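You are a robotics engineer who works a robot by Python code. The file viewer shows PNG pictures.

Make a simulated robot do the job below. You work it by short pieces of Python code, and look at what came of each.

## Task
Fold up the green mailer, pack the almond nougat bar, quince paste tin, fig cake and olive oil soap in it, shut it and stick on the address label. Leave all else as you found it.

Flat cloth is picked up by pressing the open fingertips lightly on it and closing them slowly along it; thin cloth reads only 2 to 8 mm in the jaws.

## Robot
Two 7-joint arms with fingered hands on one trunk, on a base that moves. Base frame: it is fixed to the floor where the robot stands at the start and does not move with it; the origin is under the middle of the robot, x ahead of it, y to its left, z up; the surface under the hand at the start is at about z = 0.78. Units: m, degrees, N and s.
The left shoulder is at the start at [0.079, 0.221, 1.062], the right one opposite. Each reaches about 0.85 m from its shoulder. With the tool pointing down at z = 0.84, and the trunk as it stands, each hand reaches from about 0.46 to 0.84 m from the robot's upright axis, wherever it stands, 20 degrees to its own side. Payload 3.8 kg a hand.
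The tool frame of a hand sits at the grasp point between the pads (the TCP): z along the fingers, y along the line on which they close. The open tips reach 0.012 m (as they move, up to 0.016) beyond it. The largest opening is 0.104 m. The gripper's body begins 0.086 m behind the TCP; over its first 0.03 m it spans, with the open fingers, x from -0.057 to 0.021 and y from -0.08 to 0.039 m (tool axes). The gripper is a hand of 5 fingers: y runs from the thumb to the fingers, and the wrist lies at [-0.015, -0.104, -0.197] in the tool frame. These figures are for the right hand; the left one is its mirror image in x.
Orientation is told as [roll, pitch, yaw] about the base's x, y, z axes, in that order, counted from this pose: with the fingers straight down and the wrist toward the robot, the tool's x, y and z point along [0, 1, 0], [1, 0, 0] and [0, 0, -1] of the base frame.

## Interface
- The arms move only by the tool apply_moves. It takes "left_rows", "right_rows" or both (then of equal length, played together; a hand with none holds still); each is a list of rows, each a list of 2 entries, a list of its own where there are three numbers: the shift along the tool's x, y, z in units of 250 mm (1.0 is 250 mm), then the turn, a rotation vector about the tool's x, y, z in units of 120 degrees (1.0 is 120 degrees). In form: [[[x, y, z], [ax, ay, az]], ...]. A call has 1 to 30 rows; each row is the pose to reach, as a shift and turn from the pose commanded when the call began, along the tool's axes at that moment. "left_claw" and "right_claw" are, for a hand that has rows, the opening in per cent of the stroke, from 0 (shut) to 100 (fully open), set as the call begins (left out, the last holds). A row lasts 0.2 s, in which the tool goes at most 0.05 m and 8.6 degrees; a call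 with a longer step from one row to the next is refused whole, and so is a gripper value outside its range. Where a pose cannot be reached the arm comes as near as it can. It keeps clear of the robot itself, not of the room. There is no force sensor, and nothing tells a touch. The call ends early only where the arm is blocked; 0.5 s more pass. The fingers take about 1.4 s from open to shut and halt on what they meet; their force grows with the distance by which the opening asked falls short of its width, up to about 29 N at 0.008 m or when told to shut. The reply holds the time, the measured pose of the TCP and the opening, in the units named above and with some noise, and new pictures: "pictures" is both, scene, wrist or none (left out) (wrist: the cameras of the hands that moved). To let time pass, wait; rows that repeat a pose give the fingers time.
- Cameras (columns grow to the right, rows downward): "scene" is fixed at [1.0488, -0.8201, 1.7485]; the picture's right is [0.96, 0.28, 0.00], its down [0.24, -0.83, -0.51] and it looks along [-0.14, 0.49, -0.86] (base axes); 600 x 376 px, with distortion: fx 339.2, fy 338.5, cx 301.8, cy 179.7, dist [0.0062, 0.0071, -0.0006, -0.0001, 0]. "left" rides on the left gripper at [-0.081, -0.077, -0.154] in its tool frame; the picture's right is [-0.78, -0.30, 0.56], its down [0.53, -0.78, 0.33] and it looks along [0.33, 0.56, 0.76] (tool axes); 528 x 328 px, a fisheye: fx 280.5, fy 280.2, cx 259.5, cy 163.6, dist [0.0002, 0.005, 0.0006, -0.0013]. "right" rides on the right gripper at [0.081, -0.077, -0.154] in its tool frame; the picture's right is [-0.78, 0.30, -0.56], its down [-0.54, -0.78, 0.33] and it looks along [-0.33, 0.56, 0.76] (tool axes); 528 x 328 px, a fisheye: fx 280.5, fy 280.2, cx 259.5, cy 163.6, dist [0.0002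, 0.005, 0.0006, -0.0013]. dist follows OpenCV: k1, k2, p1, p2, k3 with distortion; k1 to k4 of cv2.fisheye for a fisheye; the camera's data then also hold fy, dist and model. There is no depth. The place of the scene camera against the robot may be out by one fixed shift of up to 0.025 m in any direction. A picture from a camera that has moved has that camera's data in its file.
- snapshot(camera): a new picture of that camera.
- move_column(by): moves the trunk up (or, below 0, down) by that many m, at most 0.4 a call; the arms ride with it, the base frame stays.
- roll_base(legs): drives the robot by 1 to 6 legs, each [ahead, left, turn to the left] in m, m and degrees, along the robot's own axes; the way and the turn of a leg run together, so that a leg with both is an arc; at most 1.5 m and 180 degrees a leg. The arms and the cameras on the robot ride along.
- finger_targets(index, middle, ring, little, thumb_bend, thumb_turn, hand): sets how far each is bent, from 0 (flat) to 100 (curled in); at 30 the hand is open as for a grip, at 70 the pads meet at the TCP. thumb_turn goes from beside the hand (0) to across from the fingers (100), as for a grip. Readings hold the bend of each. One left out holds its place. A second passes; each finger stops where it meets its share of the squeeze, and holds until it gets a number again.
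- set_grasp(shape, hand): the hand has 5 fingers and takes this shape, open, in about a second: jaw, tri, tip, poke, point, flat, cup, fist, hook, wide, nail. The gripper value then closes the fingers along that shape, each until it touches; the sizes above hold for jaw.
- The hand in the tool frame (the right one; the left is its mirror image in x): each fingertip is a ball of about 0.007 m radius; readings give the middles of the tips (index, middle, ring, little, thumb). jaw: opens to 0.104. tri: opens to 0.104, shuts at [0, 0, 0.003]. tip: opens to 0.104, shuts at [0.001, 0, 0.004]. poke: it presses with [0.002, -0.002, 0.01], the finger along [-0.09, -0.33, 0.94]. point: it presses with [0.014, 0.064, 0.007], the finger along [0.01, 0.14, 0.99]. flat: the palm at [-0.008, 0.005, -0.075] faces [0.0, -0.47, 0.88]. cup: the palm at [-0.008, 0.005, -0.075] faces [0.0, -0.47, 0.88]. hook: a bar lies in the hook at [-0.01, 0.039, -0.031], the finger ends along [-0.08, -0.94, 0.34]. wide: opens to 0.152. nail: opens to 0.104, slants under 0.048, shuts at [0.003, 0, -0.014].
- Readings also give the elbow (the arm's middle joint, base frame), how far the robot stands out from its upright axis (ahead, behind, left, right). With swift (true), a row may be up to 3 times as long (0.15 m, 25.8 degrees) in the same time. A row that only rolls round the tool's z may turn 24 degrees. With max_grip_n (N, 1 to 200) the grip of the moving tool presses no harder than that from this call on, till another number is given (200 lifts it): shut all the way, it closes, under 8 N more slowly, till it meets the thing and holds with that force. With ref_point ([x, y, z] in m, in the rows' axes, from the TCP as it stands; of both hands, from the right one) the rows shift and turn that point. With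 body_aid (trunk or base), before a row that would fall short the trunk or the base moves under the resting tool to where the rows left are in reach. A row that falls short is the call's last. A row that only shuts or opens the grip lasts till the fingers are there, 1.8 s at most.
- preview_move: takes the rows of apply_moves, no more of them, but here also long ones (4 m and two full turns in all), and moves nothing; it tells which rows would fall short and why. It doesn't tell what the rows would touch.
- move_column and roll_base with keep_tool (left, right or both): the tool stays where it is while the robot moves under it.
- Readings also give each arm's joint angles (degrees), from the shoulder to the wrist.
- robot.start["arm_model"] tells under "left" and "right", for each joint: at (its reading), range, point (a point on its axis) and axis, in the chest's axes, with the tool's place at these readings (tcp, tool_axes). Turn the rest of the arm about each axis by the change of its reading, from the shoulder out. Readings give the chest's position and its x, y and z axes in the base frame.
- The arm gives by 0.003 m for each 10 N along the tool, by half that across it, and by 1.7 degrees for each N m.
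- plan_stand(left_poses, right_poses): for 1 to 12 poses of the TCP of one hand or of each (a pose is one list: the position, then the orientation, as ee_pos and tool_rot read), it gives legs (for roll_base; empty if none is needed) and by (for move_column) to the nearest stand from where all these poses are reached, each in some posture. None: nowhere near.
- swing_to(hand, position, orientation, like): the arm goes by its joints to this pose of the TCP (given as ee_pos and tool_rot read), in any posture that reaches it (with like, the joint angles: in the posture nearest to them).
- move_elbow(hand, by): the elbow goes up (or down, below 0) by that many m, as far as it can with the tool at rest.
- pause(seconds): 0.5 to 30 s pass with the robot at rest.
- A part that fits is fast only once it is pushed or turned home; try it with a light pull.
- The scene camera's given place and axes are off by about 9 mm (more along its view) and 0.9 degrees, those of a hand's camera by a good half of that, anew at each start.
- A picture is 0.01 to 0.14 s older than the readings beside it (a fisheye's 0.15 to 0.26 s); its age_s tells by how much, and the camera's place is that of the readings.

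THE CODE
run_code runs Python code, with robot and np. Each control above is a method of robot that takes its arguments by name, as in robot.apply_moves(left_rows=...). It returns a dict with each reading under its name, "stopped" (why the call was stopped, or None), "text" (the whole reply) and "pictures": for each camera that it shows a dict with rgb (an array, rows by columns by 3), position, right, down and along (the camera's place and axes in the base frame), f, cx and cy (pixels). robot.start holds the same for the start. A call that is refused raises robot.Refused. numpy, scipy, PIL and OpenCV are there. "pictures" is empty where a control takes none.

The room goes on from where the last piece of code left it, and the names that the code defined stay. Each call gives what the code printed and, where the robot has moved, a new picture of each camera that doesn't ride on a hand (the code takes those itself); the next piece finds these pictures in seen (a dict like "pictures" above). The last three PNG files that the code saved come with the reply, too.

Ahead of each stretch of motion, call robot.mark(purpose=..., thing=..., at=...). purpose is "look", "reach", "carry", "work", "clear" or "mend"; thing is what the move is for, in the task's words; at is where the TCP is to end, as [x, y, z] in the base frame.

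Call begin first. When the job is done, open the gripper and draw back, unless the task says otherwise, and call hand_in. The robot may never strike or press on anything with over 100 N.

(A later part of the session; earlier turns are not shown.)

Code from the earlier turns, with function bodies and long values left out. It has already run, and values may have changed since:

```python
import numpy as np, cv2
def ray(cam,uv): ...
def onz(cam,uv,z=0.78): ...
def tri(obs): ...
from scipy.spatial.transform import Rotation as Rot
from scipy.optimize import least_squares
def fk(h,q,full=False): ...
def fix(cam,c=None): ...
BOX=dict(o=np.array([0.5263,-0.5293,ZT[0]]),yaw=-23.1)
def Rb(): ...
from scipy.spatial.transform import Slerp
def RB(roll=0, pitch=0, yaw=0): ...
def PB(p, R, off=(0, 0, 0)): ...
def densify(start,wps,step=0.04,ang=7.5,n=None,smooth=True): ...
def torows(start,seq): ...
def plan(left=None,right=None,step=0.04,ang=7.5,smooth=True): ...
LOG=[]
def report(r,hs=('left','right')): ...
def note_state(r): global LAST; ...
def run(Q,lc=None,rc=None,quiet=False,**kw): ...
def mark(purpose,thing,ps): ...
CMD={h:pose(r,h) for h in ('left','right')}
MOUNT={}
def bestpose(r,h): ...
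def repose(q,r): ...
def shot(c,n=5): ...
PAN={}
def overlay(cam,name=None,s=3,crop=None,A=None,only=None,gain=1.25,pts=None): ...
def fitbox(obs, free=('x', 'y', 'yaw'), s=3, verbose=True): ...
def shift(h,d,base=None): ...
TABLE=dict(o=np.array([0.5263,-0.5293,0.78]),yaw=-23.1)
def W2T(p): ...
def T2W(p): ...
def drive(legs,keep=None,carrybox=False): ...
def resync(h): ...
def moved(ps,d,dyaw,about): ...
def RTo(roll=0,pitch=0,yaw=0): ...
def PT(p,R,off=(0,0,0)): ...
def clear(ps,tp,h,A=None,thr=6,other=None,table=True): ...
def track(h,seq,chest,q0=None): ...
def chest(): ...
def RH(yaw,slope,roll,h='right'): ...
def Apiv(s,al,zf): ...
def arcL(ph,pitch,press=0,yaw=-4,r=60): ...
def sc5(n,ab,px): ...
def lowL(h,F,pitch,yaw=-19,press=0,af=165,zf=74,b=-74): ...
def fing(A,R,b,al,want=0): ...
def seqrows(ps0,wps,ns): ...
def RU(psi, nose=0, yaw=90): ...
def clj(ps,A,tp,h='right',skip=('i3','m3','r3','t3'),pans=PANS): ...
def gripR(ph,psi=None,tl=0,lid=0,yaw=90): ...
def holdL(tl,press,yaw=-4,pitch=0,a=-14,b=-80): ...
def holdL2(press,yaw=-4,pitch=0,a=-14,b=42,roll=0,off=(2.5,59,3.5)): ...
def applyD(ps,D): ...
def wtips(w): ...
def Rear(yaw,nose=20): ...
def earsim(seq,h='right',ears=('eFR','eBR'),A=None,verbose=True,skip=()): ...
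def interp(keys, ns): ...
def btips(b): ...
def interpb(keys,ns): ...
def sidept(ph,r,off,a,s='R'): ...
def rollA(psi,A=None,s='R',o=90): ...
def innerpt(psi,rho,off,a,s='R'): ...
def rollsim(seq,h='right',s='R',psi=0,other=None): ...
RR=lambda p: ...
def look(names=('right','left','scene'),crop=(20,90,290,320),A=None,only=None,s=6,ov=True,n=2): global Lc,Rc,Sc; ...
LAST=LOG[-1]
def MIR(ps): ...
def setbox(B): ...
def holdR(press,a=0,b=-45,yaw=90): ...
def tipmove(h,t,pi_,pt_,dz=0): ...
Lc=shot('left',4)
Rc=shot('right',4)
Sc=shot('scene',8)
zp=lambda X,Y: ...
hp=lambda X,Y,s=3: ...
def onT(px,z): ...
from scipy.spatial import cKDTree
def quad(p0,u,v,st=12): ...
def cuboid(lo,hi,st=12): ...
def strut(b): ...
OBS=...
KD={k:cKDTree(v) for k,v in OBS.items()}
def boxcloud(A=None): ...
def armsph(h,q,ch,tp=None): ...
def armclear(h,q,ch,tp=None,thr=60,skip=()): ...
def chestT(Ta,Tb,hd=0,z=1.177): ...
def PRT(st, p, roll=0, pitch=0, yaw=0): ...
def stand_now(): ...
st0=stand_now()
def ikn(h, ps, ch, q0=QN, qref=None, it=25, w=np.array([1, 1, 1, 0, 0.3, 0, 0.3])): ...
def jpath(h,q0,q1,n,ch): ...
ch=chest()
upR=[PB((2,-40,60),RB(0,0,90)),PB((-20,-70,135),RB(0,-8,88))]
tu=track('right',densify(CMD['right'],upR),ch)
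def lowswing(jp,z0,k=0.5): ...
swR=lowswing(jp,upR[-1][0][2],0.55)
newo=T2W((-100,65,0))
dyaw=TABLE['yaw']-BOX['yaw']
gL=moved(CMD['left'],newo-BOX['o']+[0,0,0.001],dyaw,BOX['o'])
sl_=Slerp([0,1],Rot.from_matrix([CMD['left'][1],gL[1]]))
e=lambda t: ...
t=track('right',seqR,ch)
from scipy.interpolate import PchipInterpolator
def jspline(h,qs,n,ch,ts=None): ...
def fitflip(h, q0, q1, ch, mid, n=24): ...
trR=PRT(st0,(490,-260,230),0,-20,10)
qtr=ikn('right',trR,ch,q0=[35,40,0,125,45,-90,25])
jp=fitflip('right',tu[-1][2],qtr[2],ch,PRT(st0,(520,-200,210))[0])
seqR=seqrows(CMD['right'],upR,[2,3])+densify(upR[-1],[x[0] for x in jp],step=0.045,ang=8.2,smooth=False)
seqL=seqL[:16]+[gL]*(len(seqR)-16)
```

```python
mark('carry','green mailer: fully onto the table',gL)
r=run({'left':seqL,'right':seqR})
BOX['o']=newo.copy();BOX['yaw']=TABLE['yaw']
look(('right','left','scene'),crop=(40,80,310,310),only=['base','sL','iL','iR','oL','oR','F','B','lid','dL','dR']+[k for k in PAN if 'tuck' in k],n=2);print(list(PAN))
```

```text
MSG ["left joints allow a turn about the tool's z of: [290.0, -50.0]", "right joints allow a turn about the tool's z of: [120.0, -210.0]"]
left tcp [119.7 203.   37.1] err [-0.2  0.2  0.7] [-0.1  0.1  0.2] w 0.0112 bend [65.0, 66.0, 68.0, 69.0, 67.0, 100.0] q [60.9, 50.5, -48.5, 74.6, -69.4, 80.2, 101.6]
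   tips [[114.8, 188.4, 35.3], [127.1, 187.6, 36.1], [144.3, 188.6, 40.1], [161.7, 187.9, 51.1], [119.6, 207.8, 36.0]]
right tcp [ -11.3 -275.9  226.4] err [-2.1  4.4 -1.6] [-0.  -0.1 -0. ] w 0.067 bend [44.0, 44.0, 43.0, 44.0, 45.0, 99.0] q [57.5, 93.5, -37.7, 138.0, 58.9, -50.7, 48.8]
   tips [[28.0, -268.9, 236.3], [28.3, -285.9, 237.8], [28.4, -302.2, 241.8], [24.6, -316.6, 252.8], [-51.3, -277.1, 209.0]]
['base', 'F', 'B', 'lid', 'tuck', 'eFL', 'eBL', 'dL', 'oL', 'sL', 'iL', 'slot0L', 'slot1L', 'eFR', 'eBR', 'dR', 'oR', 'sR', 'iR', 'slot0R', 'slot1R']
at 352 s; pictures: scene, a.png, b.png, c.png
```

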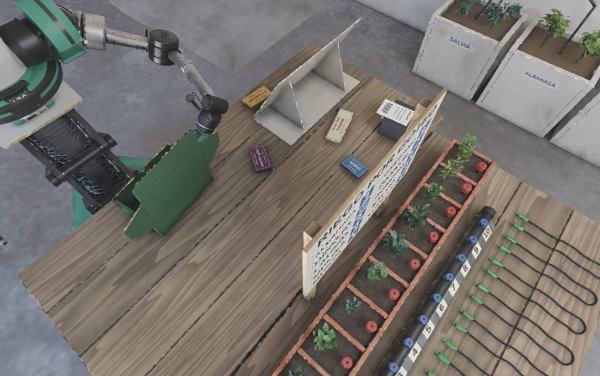

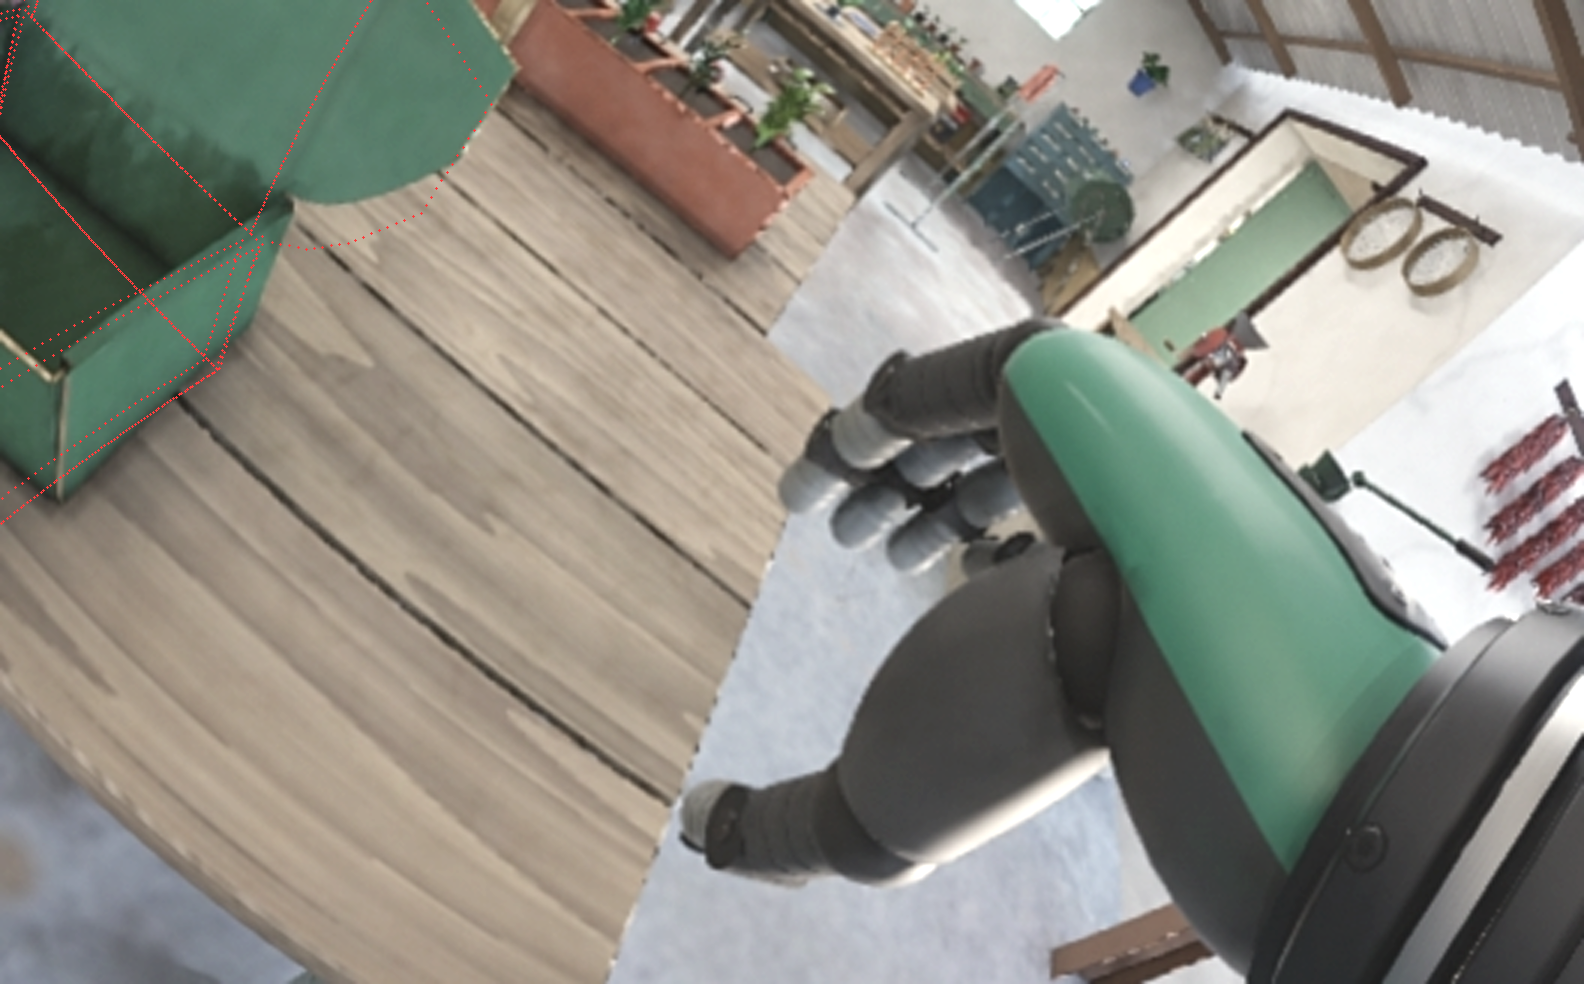

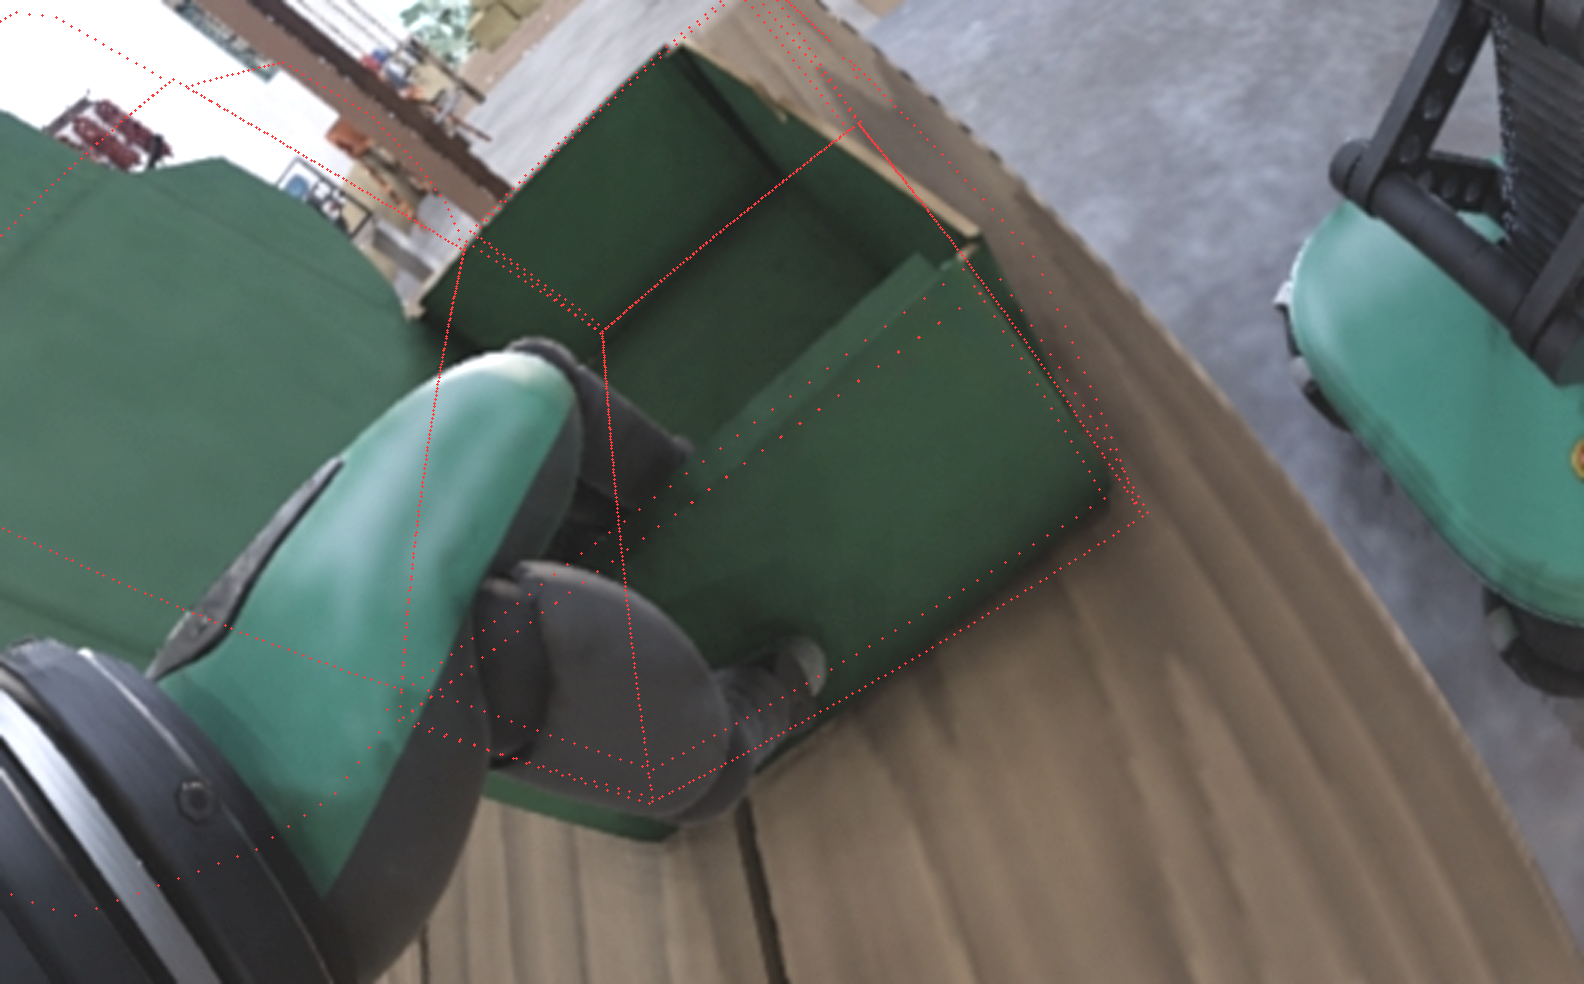

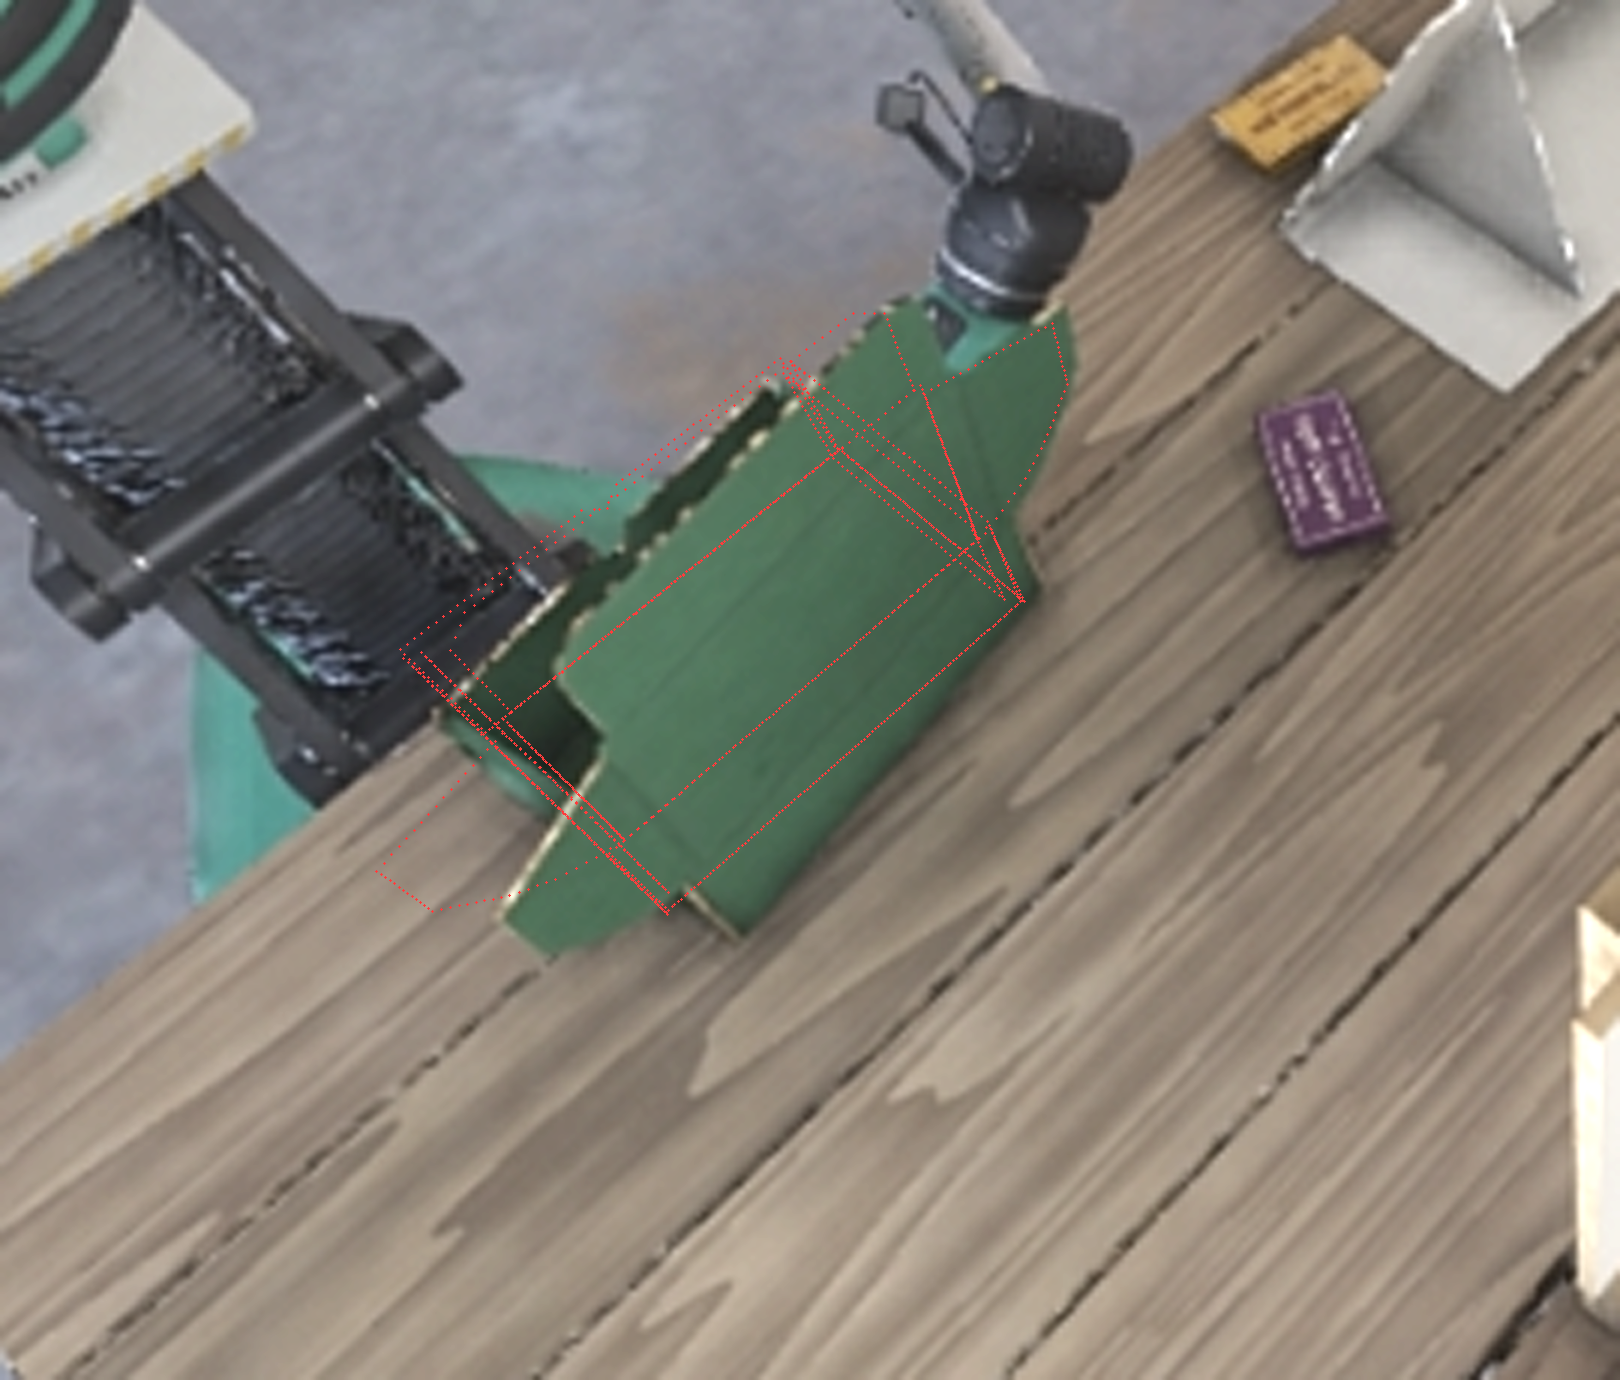

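```python
obs=[(Sc,'base',(80.5,123.5),(1040,590),6,(40,80)),(Sc,'base',(80.5,-123.5),(742,940),6,(40,80)),(Rc,'base',(-80.5,-123.5),(62,498)),(Rc,'base',(80.5,-123.5),(245,335)),(Lc,'base',(-80.5,123.5),(1108,503)),
 (Lc,'F',(-163,121),(975,236)),(Rc,'F',(-163,-121),(50,378)),(Sc,'lid',(317,-112),(603,738),6,(40,80)),(Sc,'dR',(230,-187),(548,957),6,(40,80)),(Sc,'dR',(286,-187),(500,915),6,(40,80)),(Rc,'dR',(286,-187),(517,70))]
fitbox(obs,free=('x','y','yaw','F','lid'));print(W2T(BOX['o']),BOX['yaw']-TABLE['yaw']);report(LAST)
KD['box']=cKDTree(boxcloud());ch=chest()
upL=[shift('left',(0,2,40)),shift('left',(-25,15,95))]
tl=track('left',densify(CMD['left'],upL),ch);print(tl[-1])
trL=PRT(st0,(490,260,230),0,-20,-25);qtl=ikn('left',trL,ch,q0=[50,70,-25,130,60,-70,30],qref=[55,70,-35,130,60,-60,35]);print(qtl)
jp=fitflip('left',tl[-1][2],qtl[2],ch,PRT(st0,(510,300,215))[0])
for ps,q in jp[1::2]:print(W2T(ps[0]).round(0),q.round(0),armclear('left',q,ch,wtips(30)))
seqL=densify(CMD['left'],upL+[x[0] for x in jp],step=0.04,ang=8.2,smooth=False);print(len(seqL))
print(robot.preview_move(left_rows=torows(CMD['left'],seqL[:30]))['text'])
for ps in seqL[:6]:print(clear(ps,wtips(30),'left'))
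```

```text
{'x': 482.3, 'y': -437.0, 'yaw': -14.5, 'F': 83.9, 'lid': -4.0} res px [1.2, -0.3, -0.3, 0.1, -0.2, 0.1, 2.1, -4.5, -0.2, -1.9, 0.9, 1.7, 0.2, 0.1, 0.3, 1.1, -1.4, -0.9, -1.1, -0.4, 1.1, -2.0]
[-76.67306017  67.61195276   1.8       ] 8.581254512547014
left tcp [ -2.  124.8  37.1] err [-0.2  0.2  0.7] [-0.1  0.1  0.2] w 0.0112 bend [65.0, 66.0, 68.0, 69.0, 67.0, 100.0] q [60.9, 50.5, -48.5, 74.6, -69.4, 80.2, 101.6]
   tips [[-6.8, 110.2, 35.3], [5.5, 109.5, 36.1], [22.7, 110.5, 40.1], [40.1, 109.9, 51.1], [-2.0, 129.6, 36.0]]
right tcp [-131.3 -354.5  226.4] err [-2.1  4.4 -1.6] [-0.  -0.1 -0. ] w 0.067 bend [44.0, 44.0, 43.0, 44.0, 45.0, 99.0] q [57.5, 93.5, -37.7, 138.0, 58.9, -50.7, 48.8]
   tips [[-92.0, -347.4, 236.3], [-91.7, -364.4, 237.8], [-91.6, -380.7, 241.8], [-95.3, -395.1, 252.8], [-171.4, -355.8, 209.0]]
(0, 0, [65, 58, -45, 85, -65, 86, 111])
(0, 0, [57, 98, -39, 131, 84, -36, 19])
[-126.  218.  148.] [ 62.  67. -46.  89. -53.  76. 103.] ({'box': (np.str_('i3'), 58)}, [-459, 436, 265])
[-125.  230.  166.] [ 59.  76. -47.  93. -40.  66.  96.] ({}, [-493, 453, 285])
[-125.  240.  183.] [ 57.  83. -49.  98. -28.  56.  88.] ({}, [-523, 463, 307])
[-125.  248.  196.] [ 54.  91. -51. 103. -15.  45.  80.] ({}, [-550, 468, 331])
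[-124.  252.  207.] [ 53.  97. -53. 110.  -3.  35.  73.] ({}, [-571, 468, 352])
[-124.  254.  214.] [ 52. 102. -54. 116.  10.  25.  65.] ({}, [-587, 467, 369])
[-124.  253.  219.] [ 52. 105. -54. 122.  22.  15.  57.] ({}, [-598, 464, 382])
[-126.  250.  223.] [ 53. 107. -53. 127.  34.   5.  50.] ({}, [-605, 462, 389])
[-130.  244.  227.] [ 53. 107. -50. 131.  47.  -6.  42.] ({}, [-607, 462, 392])
[-136.  237.  230.] [ 55. 106. -46. 133.  59. -16.  34.] ({}, [-603, 463, 389])
[-143.  226.  232.] [ 56. 103. -43. 133.  72. -26.  27.] ({}, [-594, 465, 379])
[-150.  214.  233.] [ 57.  98. -39. 131.  84. -36.  19.] ({}, [-577, 467, 364])
15
every row is in reach
left fingertips at the last pose, as now bent (base frame): [[0.48, -0.286, 1.012], [0.489, -0.277, 1.013], [0.498, -0.263, 1.016], [0.508, -0.249, 1.027], [0.468, -0.271, 1.009]]
{}
{}
{}
{}
{}
{}
at 352 s; pictures: scene
```

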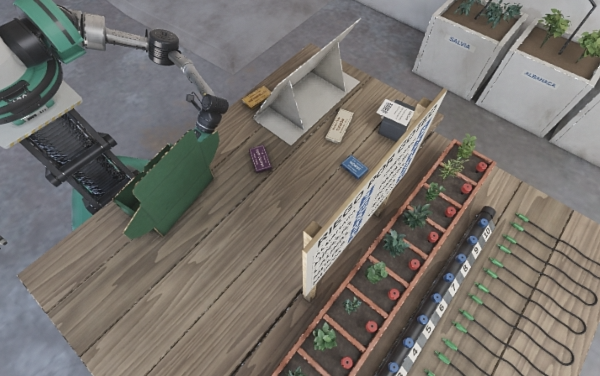

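```python
mark('clear','green mailer',seqL[-1])
run({'left':[CMD['left']]},lc=40,quiet=True)
r=run({'left':seqL})
look(('left','scene'),crop=(40,80,310,310),only=['base','iL','iR','F','lid','dL','dR','tuck'],n=2)
```

```text
MSG ["left joints allow a turn about the tool's z of: [290.0, -50.0]"]
MSG ["left joints allow a turn about the tool's z of: [360.0, -160.0]"]
left tcp [-50.6 155.6 231.7] err [0.1 0.3 0. ] [-0.2  0.2 -0.1] w 0.0588 bend [47.0, 47.0, 47.0, 47.0, 49.0, 100.0] q [15.5, 142.9, -15.9, 131.1, 65.0, 8.0, 63.2]
   tips [[-22.7, 130.2, 242.6], [-14.6, 145.4, 241.3], [-5.6, 159.1, 244.9], [0.1, 172.7, 257.0], [-80.0, 174.7, 216.7]]
at 357 s; pictures: scene, b.png, c.png
```

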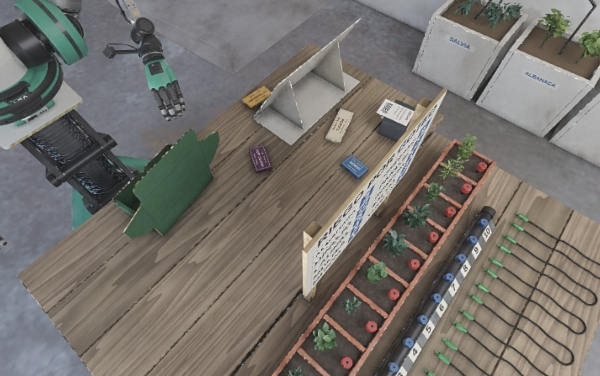

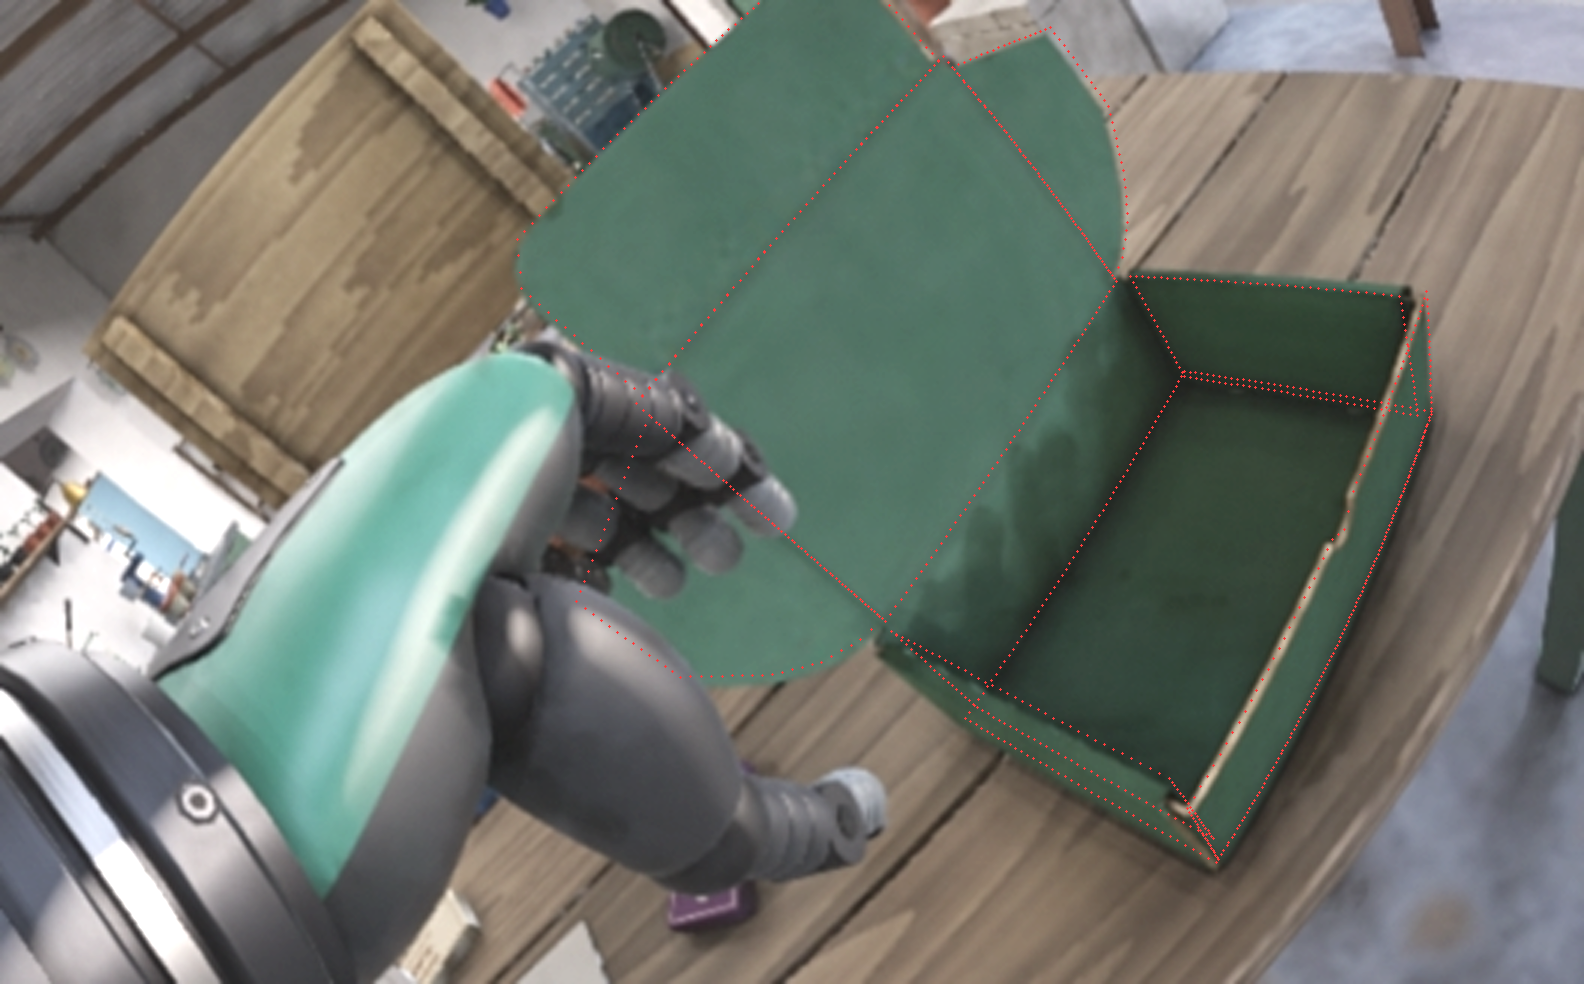

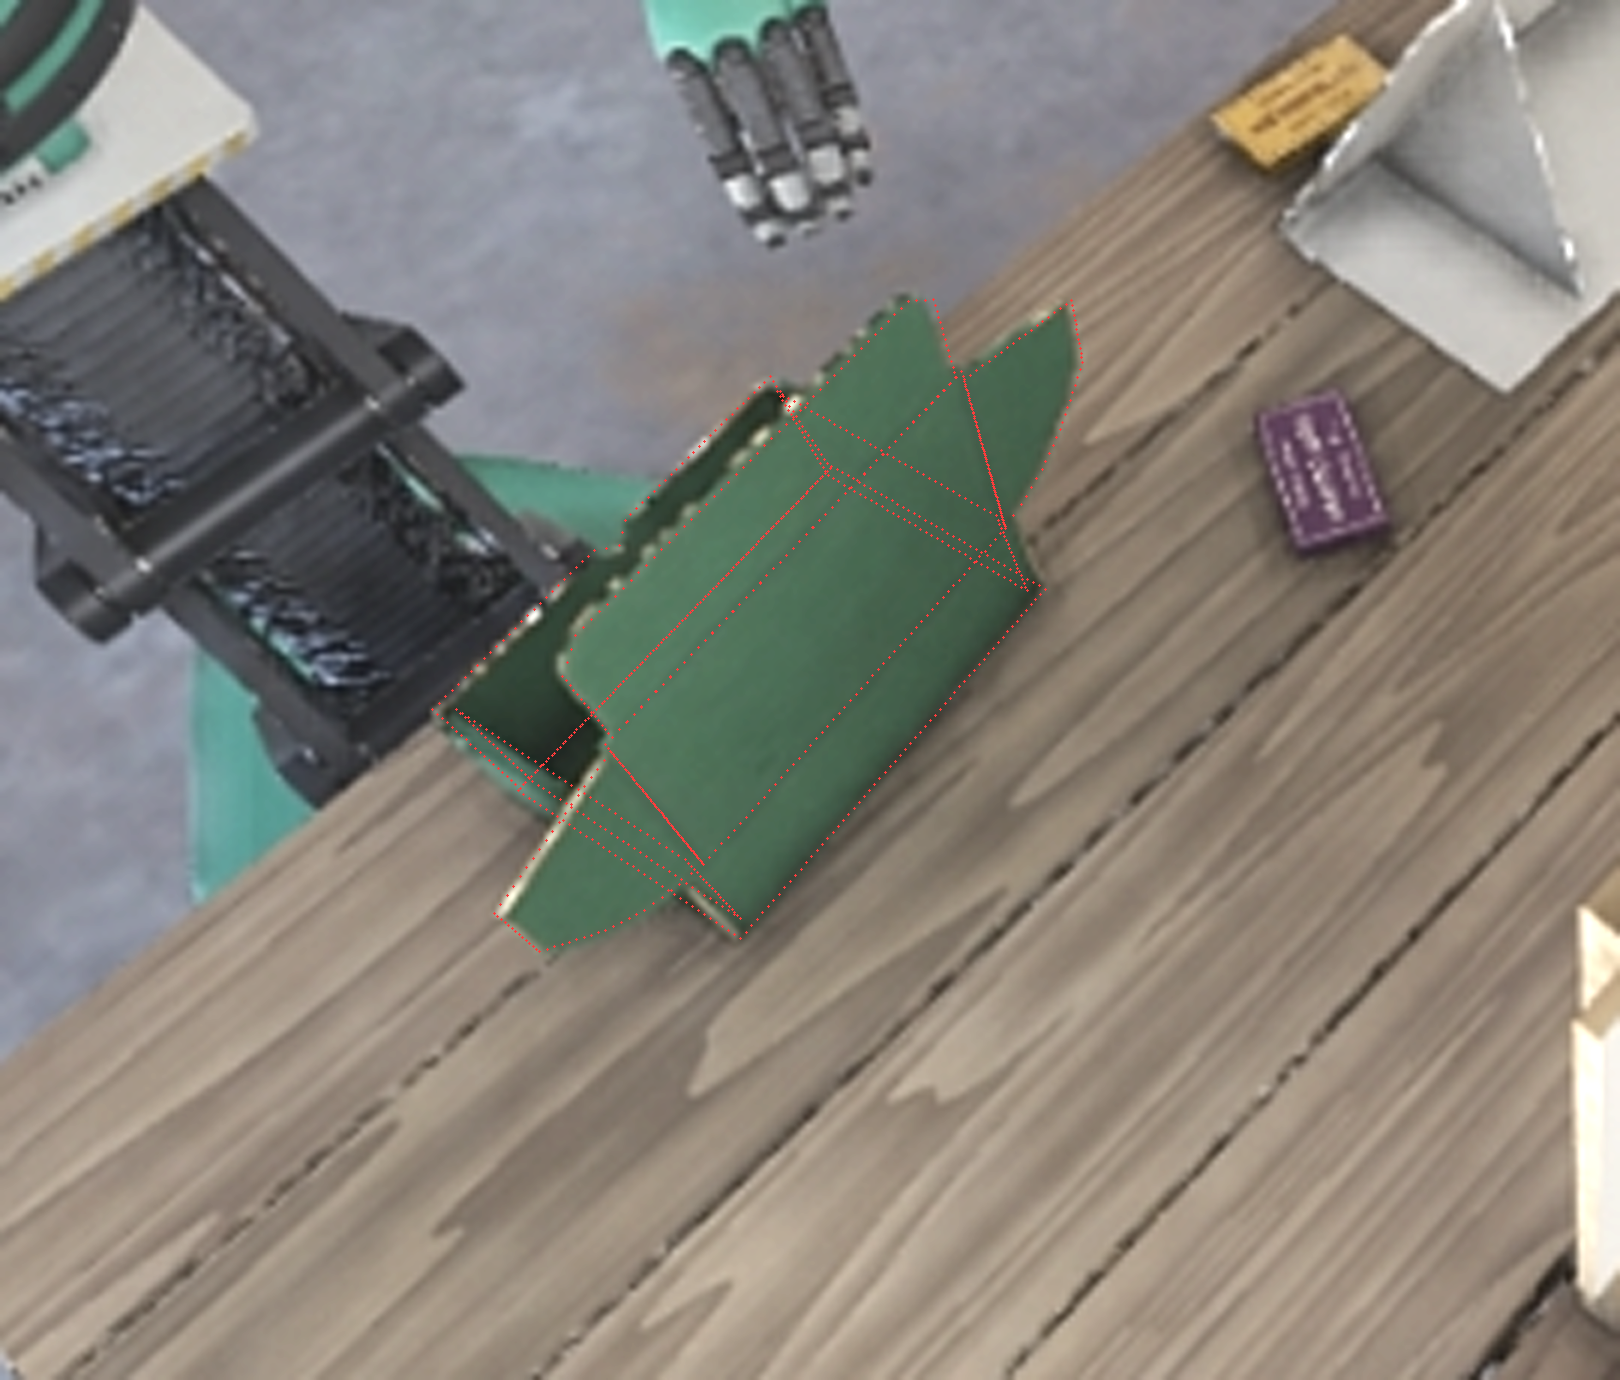

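```python
print(LAST['left_elbow'],LAST['right_elbow'],LAST['stands out'])
rr=[l for l in LOG if 349<l['time_s']<353][0];print(rr['time_s'])
Lold=fix(repose(Lc['raw'],rr))
sp=lambda X,Y,s=6,o=(40,80):np.array([(X+.5)/s-.5+o[0],(Y+.5)/s-.5+o[1]])
for n,s_ in [('pivotL',(580,555)),('kneeL',(440,365))]:
    X,e=tri([(Sc,sp(*s_)),(Lold,hp(1352,168))]);print(n,(W2T(X)-[st0[0],st0[1],-778.5]).round(0),e)
def onb(cam,px,b):
    o=W2T(cam['position']);d=W2T(cam['position']+ray(cam,px)[0])-o;return o+d*(b-o[1])/d[1]
for w in (100,130,160):
    print(w,[(onb(Sc,sp(*p),st0[1]+w)-[st0[0],st0[1],-778.5]).round(0) for p in [(580,555),(440,365),(255,125)]])
for z in (0.1,0.25):print('base front',[(W2T(onz(Lold,hp(*p),z)[0])-[st0[0],st0[1],-778.5]).round(0) for p in [(1290,290),(1340,205),(1400,480),(1500,590)]])
```

```text
[0.1458, 0.0205, 1.3402] [-0.2088, -0.8244, 1.125] [0.549, 0.366, 0.478, 0.582]
351.9
pivotL [435.  86. 818.] [array([-0.3, -0.1]), array([-0.5,  0.9])]
kneeL [403. 122. 894.] [array([16.2,  6.1]), array([ 22.9, -59.4])]
100 [array([322., 100., 680.]), array([367., 100., 917.]), array([ 387.,  100., 1107.])]
130 [array([ 71., 130., 378.]), array([128., 130., 681.]), array([154., 130., 924.])]
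160 [array([-180.,  160.,   77.]), array([-110.,  160.,  444.]), array([-79., 160., 740.])]
base front [array([ 575., -587.,  100.]), array([ 474., -743.,  100.]), array([ 455., -250.,  100.]), array([348., -99., 100.])]
base front [array([ 551., -437.,  250.]), array([ 467., -567.,  250.]), array([ 451., -156.,  250.]), array([362., -30., 250.])]
at 357 s; pictures: none, as the robot has not moved
```

```python
def camat(h,ps,like=None):
    q=dict((like or (Lc if h=='left' else Rc))['raw']);p,R=ps;q['position']=p+R@MOUNT[h][0];q['right'],q['down'],q['along']=(R@MOUNT[h][1]).T;return fix(q)
Lold=camat('left',bestpose(rr,'left'))
for n,s_ in [('pivotL',(580,555)),('kneeL',(440,365)),('upperL',(350,325))]:
    X,e=tri([(Sc,sp(*s_)),(Lold,hp(1352,168))]);print(n,(W2T(X)-[st0[0],st0[1],-778.5]).round(0),e)
for n,s_ in [('pivotR',(300,780)),('kneeR',(85,610))]:
    X,e=tri([(Sc,sp(*s_)),(Lold,hp(1352,168))]);print(n,(W2T(X)-[st0[0],st0[1],-778.5]).round(0),e)
for z in (0.1,0.25):print('base front',[(W2T(onz(Lold,hp(*p),z)[0])-[st0[0],st0[1],-778.5]).round(0) for p in [(1290,290),(1340,205),(1400,480),(1500,590)]])
for z in (0.1,0.25):print('base scene',[(W2T(onz(Sc,sp(*p),z)[0])-[st0[0],st0[1],-778.5]).round(0) for p in [(190,700),(200,880),(450,455),(640,478)]])
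```

```text
pivotL [303.  99. 680.] [array([-3.2, -2.4]), array([-3.6,  9.7])]
kneeL [287. 127. 770.] [array([13.3,  8.6]), array([  8.4, -44.7])]
upperL [271. 115. 784.] [array([20.9, 12.5]), array([  7.9, -66. ])]
pivotR [ 138. -119.  450.] [array([0.4, 0.2]), array([ 0.2, -0.6])]
kneeR [ 115. -100.  557.] [array([22.7, 10.7]), array([  4.4, -37.1])]
base front [array([ 126., -326.,  100.]), array([ -22., -392.,  100.]), array([188., -30., 100.]), array([174., 134., 100.])]
base front [array([ 185., -210.,  250.]), array([  63., -264.,  250.]), array([236.,  34., 250.]), array([225., 170., 250.])]
base scene [array([-302., -168.,  100.]), array([-134., -259.,  100.]), array([-355.,  145.,  100.]), array([-190.,  250.,  100.])]
base scene [array([-165., -153.,  250.]), array([ -12., -236.,  250.]), array([-213.,  132.,  250.]), array([-63., 226., 250.])]
at 357 s; pictures: none, as the robot has not moved
```

```python
def legpath(st,legs,n=12):
    a,b,h=st;out=[]
    for ah,lf,tn in legs:
        for k in range(n*10):
            hm=np.radians(h+tn/(n*20));a+=1000*(ah*np.cos(hm)-lf*np.sin(hm))/(n*10);b+=1000*(ah*np.sin(hm)+lf*np.cos(hm))/(n*10);h+=tn/(n*10)
            if k%10==9:out.append((a,b,h))
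    return out
def legto(st,to):
    # one arc leg from st to to
    th=np.radians(to[2]-st[2]);h=np.radians(st[2]);d=np.array([[np.cos(h),np.sin(h)],[-np.sin(h),np.cos(h)]])@(np.array(to[:2])-st[:2])/1000
    V=np.eye(2) if abs(th)<1e-6 else np.array([[np.sin(th),-(1-np.cos(th))],[1-np.cos(th),np.sin(th)]])/th
    v=np.linalg.solve(V,d);return [round(float(v[0]),4),round(float(v[1]),4),round(float(to[2]-st[2]),2)]
def legs_via(st,wps):
    o=[]
    for w in wps:o.append(legto(st,w));st=w
    return o
def tabledist(st):
    # robot footprint (front .25, rear .39, side .33) against the table top
    c,s=np.cos(np.radians(st[2])),np.sin(np.radians(st[2]));t=np.linspace(0,2*np.pi,48)
    F=np.c_[np.where(np.cos(t)>0,250,390)*np.cos(t),330*np.sin(t)];P=np.c_[st[0]+c*F[:,0]-s*F[:,1],st[1]+s*F[:,0]+c*F[:,1]]
    d=np.hypot(np.maximum(-209-P[:,0],0),np.maximum(P[:,1]-950,0)).min();return round(d),round(1960-P[:,1].max())
def checkdrive(st,legs,qs,z=1.115,tp=None,ev=3):
    for s_ in legpath(st,legs)[ev-1::ev]:
        ch_=chestT(*s_,z=z);print(np.round(s_),tabledist(s_),[armclear(h,q,ch_,tp,thr=90)[0] for h,q in qs.items()])
SS=(390,1265,-98)
tL=((470,170,300),0,-15,-45);tR=((470,-170,300),0,-15,15)
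qs={'left':ikn('left',PRT(st0,*tL),chest(),q0=[57,80,-30,131,80,-60,20],qref=[55,65,-25,130,60,-70,25])[2],'right':ikn('right',PRT(st0,*tR),chest(),q0=LAST['right_joint angles'],qref=LAST['right_joint angles'])[2]};print(qs)
legs=legs_via(st0,[(-660,880,0),(0,1480,-90),(390,1400,-98)]);print(legs)
checkdrive(st0,legs+[legto((390,1400,-98),SS)],qs)
ch=chestT(*SS,z=1.115)
nou=PT((176,650,10),RTo(0,0,-164));soap=PT((323,538,12),RTo(0,-8,-96.7))
for h,g in [('left',nou),('right',soap)]:
    t=ikn(h,g,ch);print('   ',h,t,armclear(h,t[2],ch,thr=90))
```

```text
{'left': [61, 62, -19, 125, 88, -77, 6], 'right': [77, 64, -36, 135, 66, -85, 45]}
[[-0.0187, 0.9248, -0.1], [0.0471, 0.9896, -90.0], [0.0526, 0.395, -8.0]]
[-646.  186.    0.] (187, 1444) [{}, {}]
[-650.  418.    0.] (191, 1213) [{}, {}]
[-655.  649.    0.] (196, 981) [{}, {}]
[-660.  880.    0.] (201, 750) [{}, {}]
[-601. 1119.  -22.] (176, 502) [{}, {}]
[-454. 1317.  -45.] (190, 282) [{}, {}]
[-243. 1444.  -68.] (238, 135) [{}, {}]
[  -0. 1480.  -90.] (280, 91) [{}, {}]
[  98. 1465.  -92.] (265, 105) [{}, {}]
[ 196. 1447.  -94.] (247, 123) [{}, {'stand': (np.str_('i3'), 66)}]
[ 294. 1425.  -96.] (224, 146) [{}, {'stand': (np.str_('r3'), 48)}]
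[ 390. 1400.  -98.] (199, 172) [{}, {}]
[ 390. 1366.  -98.] (165, 205) [{}, {}]
[ 390. 1333.  -98.] (131, 239) [{}, {}]
[ 390. 1299.  -98.] (97, 273) [{}, {}]
[ 390. 1265.  -98.] (64, 307) [{'plants': (np.str_('t3'), 75)}, {}]
    left (0, 0, [73, -14, -37, 33, 50, -62, -40]) ({'stand': (np.str_('r3'), 58), 'disp': (np.str_('wrist'), 68), 'plants': (np.str_('fore'), 75), 'table': (np.str_('palm'), 76)}, [477, 929, 219])
    right (0, 0, [69, -9, -43, 41, 4, -57, 41]) ({'disp': (np.str_('fore'), 51), 'plants': (np.str_('cam'), 89), 'table': (np.str_('palm'), 71)}, [192, 973, 197])
at 357 s; pictures: none, as the robot has not moved
```

```python
mark('reach','almond nougat bar and olive oil soap',nou)
r=robot.move_elbow(hand='left',by=-0.22);note_state(r);report(r,['left']);print(r['left_elbow'])
resync('left');resync('right')
tL=((470,170,315),0,-15,-45);tR=((470,-170,315),0,-15,15)
gl,gr=PRT(st0,*tL),PRT(st0,*tR)
KD['box']=cKDTree(boxcloud())
Q=plan([gl],[gr])
for h in Q:
    t=track(h,Q[h],chest());print(h,t[-1],[armclear(h,x[2],chest(),wtips(45))[0] for x in t])
r=run(Q,lc=53,rc=53)
qs={h:LAST[h+'_joint angles'] for h in Q}
legs=legs_via(stand_now(),[(-650,870,0),(0,1440,-90),(390,1400,-98)]);print(legs)
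checkdrive(stand_now(),legs,qs,ev=2)
```

```text
left tcp [-50.5 155.8 232.1] err [0.3 0.4 0.4] [-0.1  0.1 -0.1] w 0.0588 bend [47.0, 47.0, 47.0, 47.0, 49.0, 100.0] q [19.6, 131.9, -15.0, 131.1, -42.3, 4.8, 164.7]
   tips [[-22.6, 130.2, 243.0], [-14.5, 145.3, 241.8], [-5.5, 159.0, 245.4], [0.1, 172.7, 257.5], [-79.9, 174.6, 217.0]]
[0.1526, 0.0609, 1.2998]
left (0, 0, [12, 126, 13, 123, -36, 31, 160]) [{}, {}, {}, {}]
right (0, 0, [77, 61, -33, 133, 66, -89, 44]) [{}, {}, {}, {}]
MSG ["left joints allow a turn about the tool's z of: [350.0, -20.0]", "right joints allow a turn about the tool's z of: [150.0, -210.0]"]
left tcp [-86.8  70.6 313.8] err [-2.4 -1.2  0.6] [ 0.5 -0.1 -0.1] w 0.0769 bend [39.0, 39.0, 39.0, 41.0, 41.0, 99.0] q [14.0, 130.1, 10.7, 123.3, -28.8, 29.7, 154.0]
   tips [[-63.8, 30.4, 321.4], [-50.2, 40.5, 321.8], [-36.9, 51.1, 326.3], [-27.5, 62.1, 339.9], [-113.9, 108.0, 300.2]]
right tcp [-132.6 -264.3  313.6] err [1.9 0.2 0.4] [-0.1 -0.   0.1] w 0.0784 bend [39.0, 40.0, 39.0, 42.0, 40.0, 99.0] q [77.9, 61.2, -34.1, 132.7, 66.5, -88.3, 44.0]
   tips [[-87.2, -254.1, 321.5], [-85.4, -269.8, 322.4], [-83.3, -286.0, 326.3], [-87.5, -301.9, 337.8], [-178.1, -269.8, 297.9]]
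[[-0.0088, 0.9147, -0.1], [0.0628, 0.9582, -90.0], [0.0127, 0.3922, -8.0]]
[-642.  108.    0.] (183, 1522) [{}, {}]
[-644.  260.    0.] (185, 1370) [{}, {}]
[-645.  413.    0.] (186, 1218) [{}, {}]
[-647.  565.    0.] (188, 1065) [{}, {}]
[-649.  718.    0.] (190, 913) [{}, {}]
[-650.  870.    0.] (191, 760) [{}, {}]
[-619. 1026.  -15.] (168, 599) [{}, {}]
[-548. 1170.  -30.] (155, 445) [{}, {}]
[-443. 1290.  -45.] (161, 309) [{}, {}]
[-310. 1378.  -60.] (185, 206) [{}, {}]
[-159. 1430.  -75.] (224, 144) [{}, {}]
[   0. 1440.  -90.] (240, 131) [{}, {}]
[  65. 1437.  -91.] (237, 133) [{}, {}]
[ 131. 1433.  -93.] (233, 138) [{}, {}]
[ 196. 1427.  -94.] (227, 143) [{}, {'stand': (np.str_('i3'), 68)}]
[ 261. 1419.  -95.] (219, 151) [{}, {'stand': (np.str_('m3'), 53)}]
[ 325. 1410.  -97.] (209, 161) [{}, {'stand': (np.str_('r3'), 63)}]
[ 390. 1400.  -98.] (199, 172) [{}, {}]
at 361 s; pictures: scene
```

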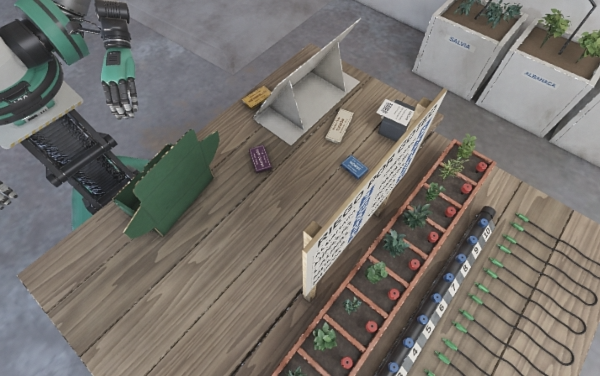

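```python
r=drive(legs)
print(stand_now())
Lc=shot('left',3);Rc=shot('right',3);Sc=shot('scene',3)
PT_=lambda L_:np.array([T2W(p) for p in L_])
GOODS={'nougat':[(132,713,20),(180,729,20),(221,588,20),(172,570,20)],'soap':[(289,565,22),(366,556,22),(358,509,22),(283,517,22)],'label':[(260,800,88),(368,815,88),(380,744,88),(270,729,88)]}
pts=np.vstack([PT_(v) for v in GOODS.values()]+[PT_([(a,950,0) for a in range(-200,900,100)])])
overlay(Lc,'a.png',only=[],pts=pts,gain=1.1);overlay(Rc,'b.png',only=[],pts=pts,gain=1.1)
```

```text
base [   1.4883    0.6418 -119.8   ] T [ 425. 1455.    2.] None
left tcp [743.8 802.5 312.9] err [ 0.2  4.  -0.3] [-0.1 -0.3  0.4] w 0.0769 bend [39.0, 39.0, 39.0, 41.0, 41.0, 99.0] q [14.0, 129.9, 10.6, 123.4, -28.8, 29.5, 154.0]
   tips [[700.9, 784.8, 321.3], [709.4, 770.2, 321.6], [718.5, 755.8, 326.1], [728.4, 745.2, 339.7], [783.5, 826.0, 299.9]]
right tcp [415.1 888.5 313. ] err [-0.4  0.4 -0.2] [-0.2  0.1  0.2] w 0.0784 bend [39.0, 40.0, 39.0, 42.0, 40.0, 99.0] q [77.8, 61.2, -34.1, 132.8, 66.4, -88.1, 44.0]
   tips [[420.7, 841.7, 321.5], [404.9, 841.7, 322.4], [388.6, 841.4, 326.3], [373.2, 847.4, 337.7], [415.5, 933.7, 297.6]]
(np.float64(425.40228316908076), np.float64(1454.6312616861132), -96.69999999999999)
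at 374 s; pictures: scene, a.png, b.png
```

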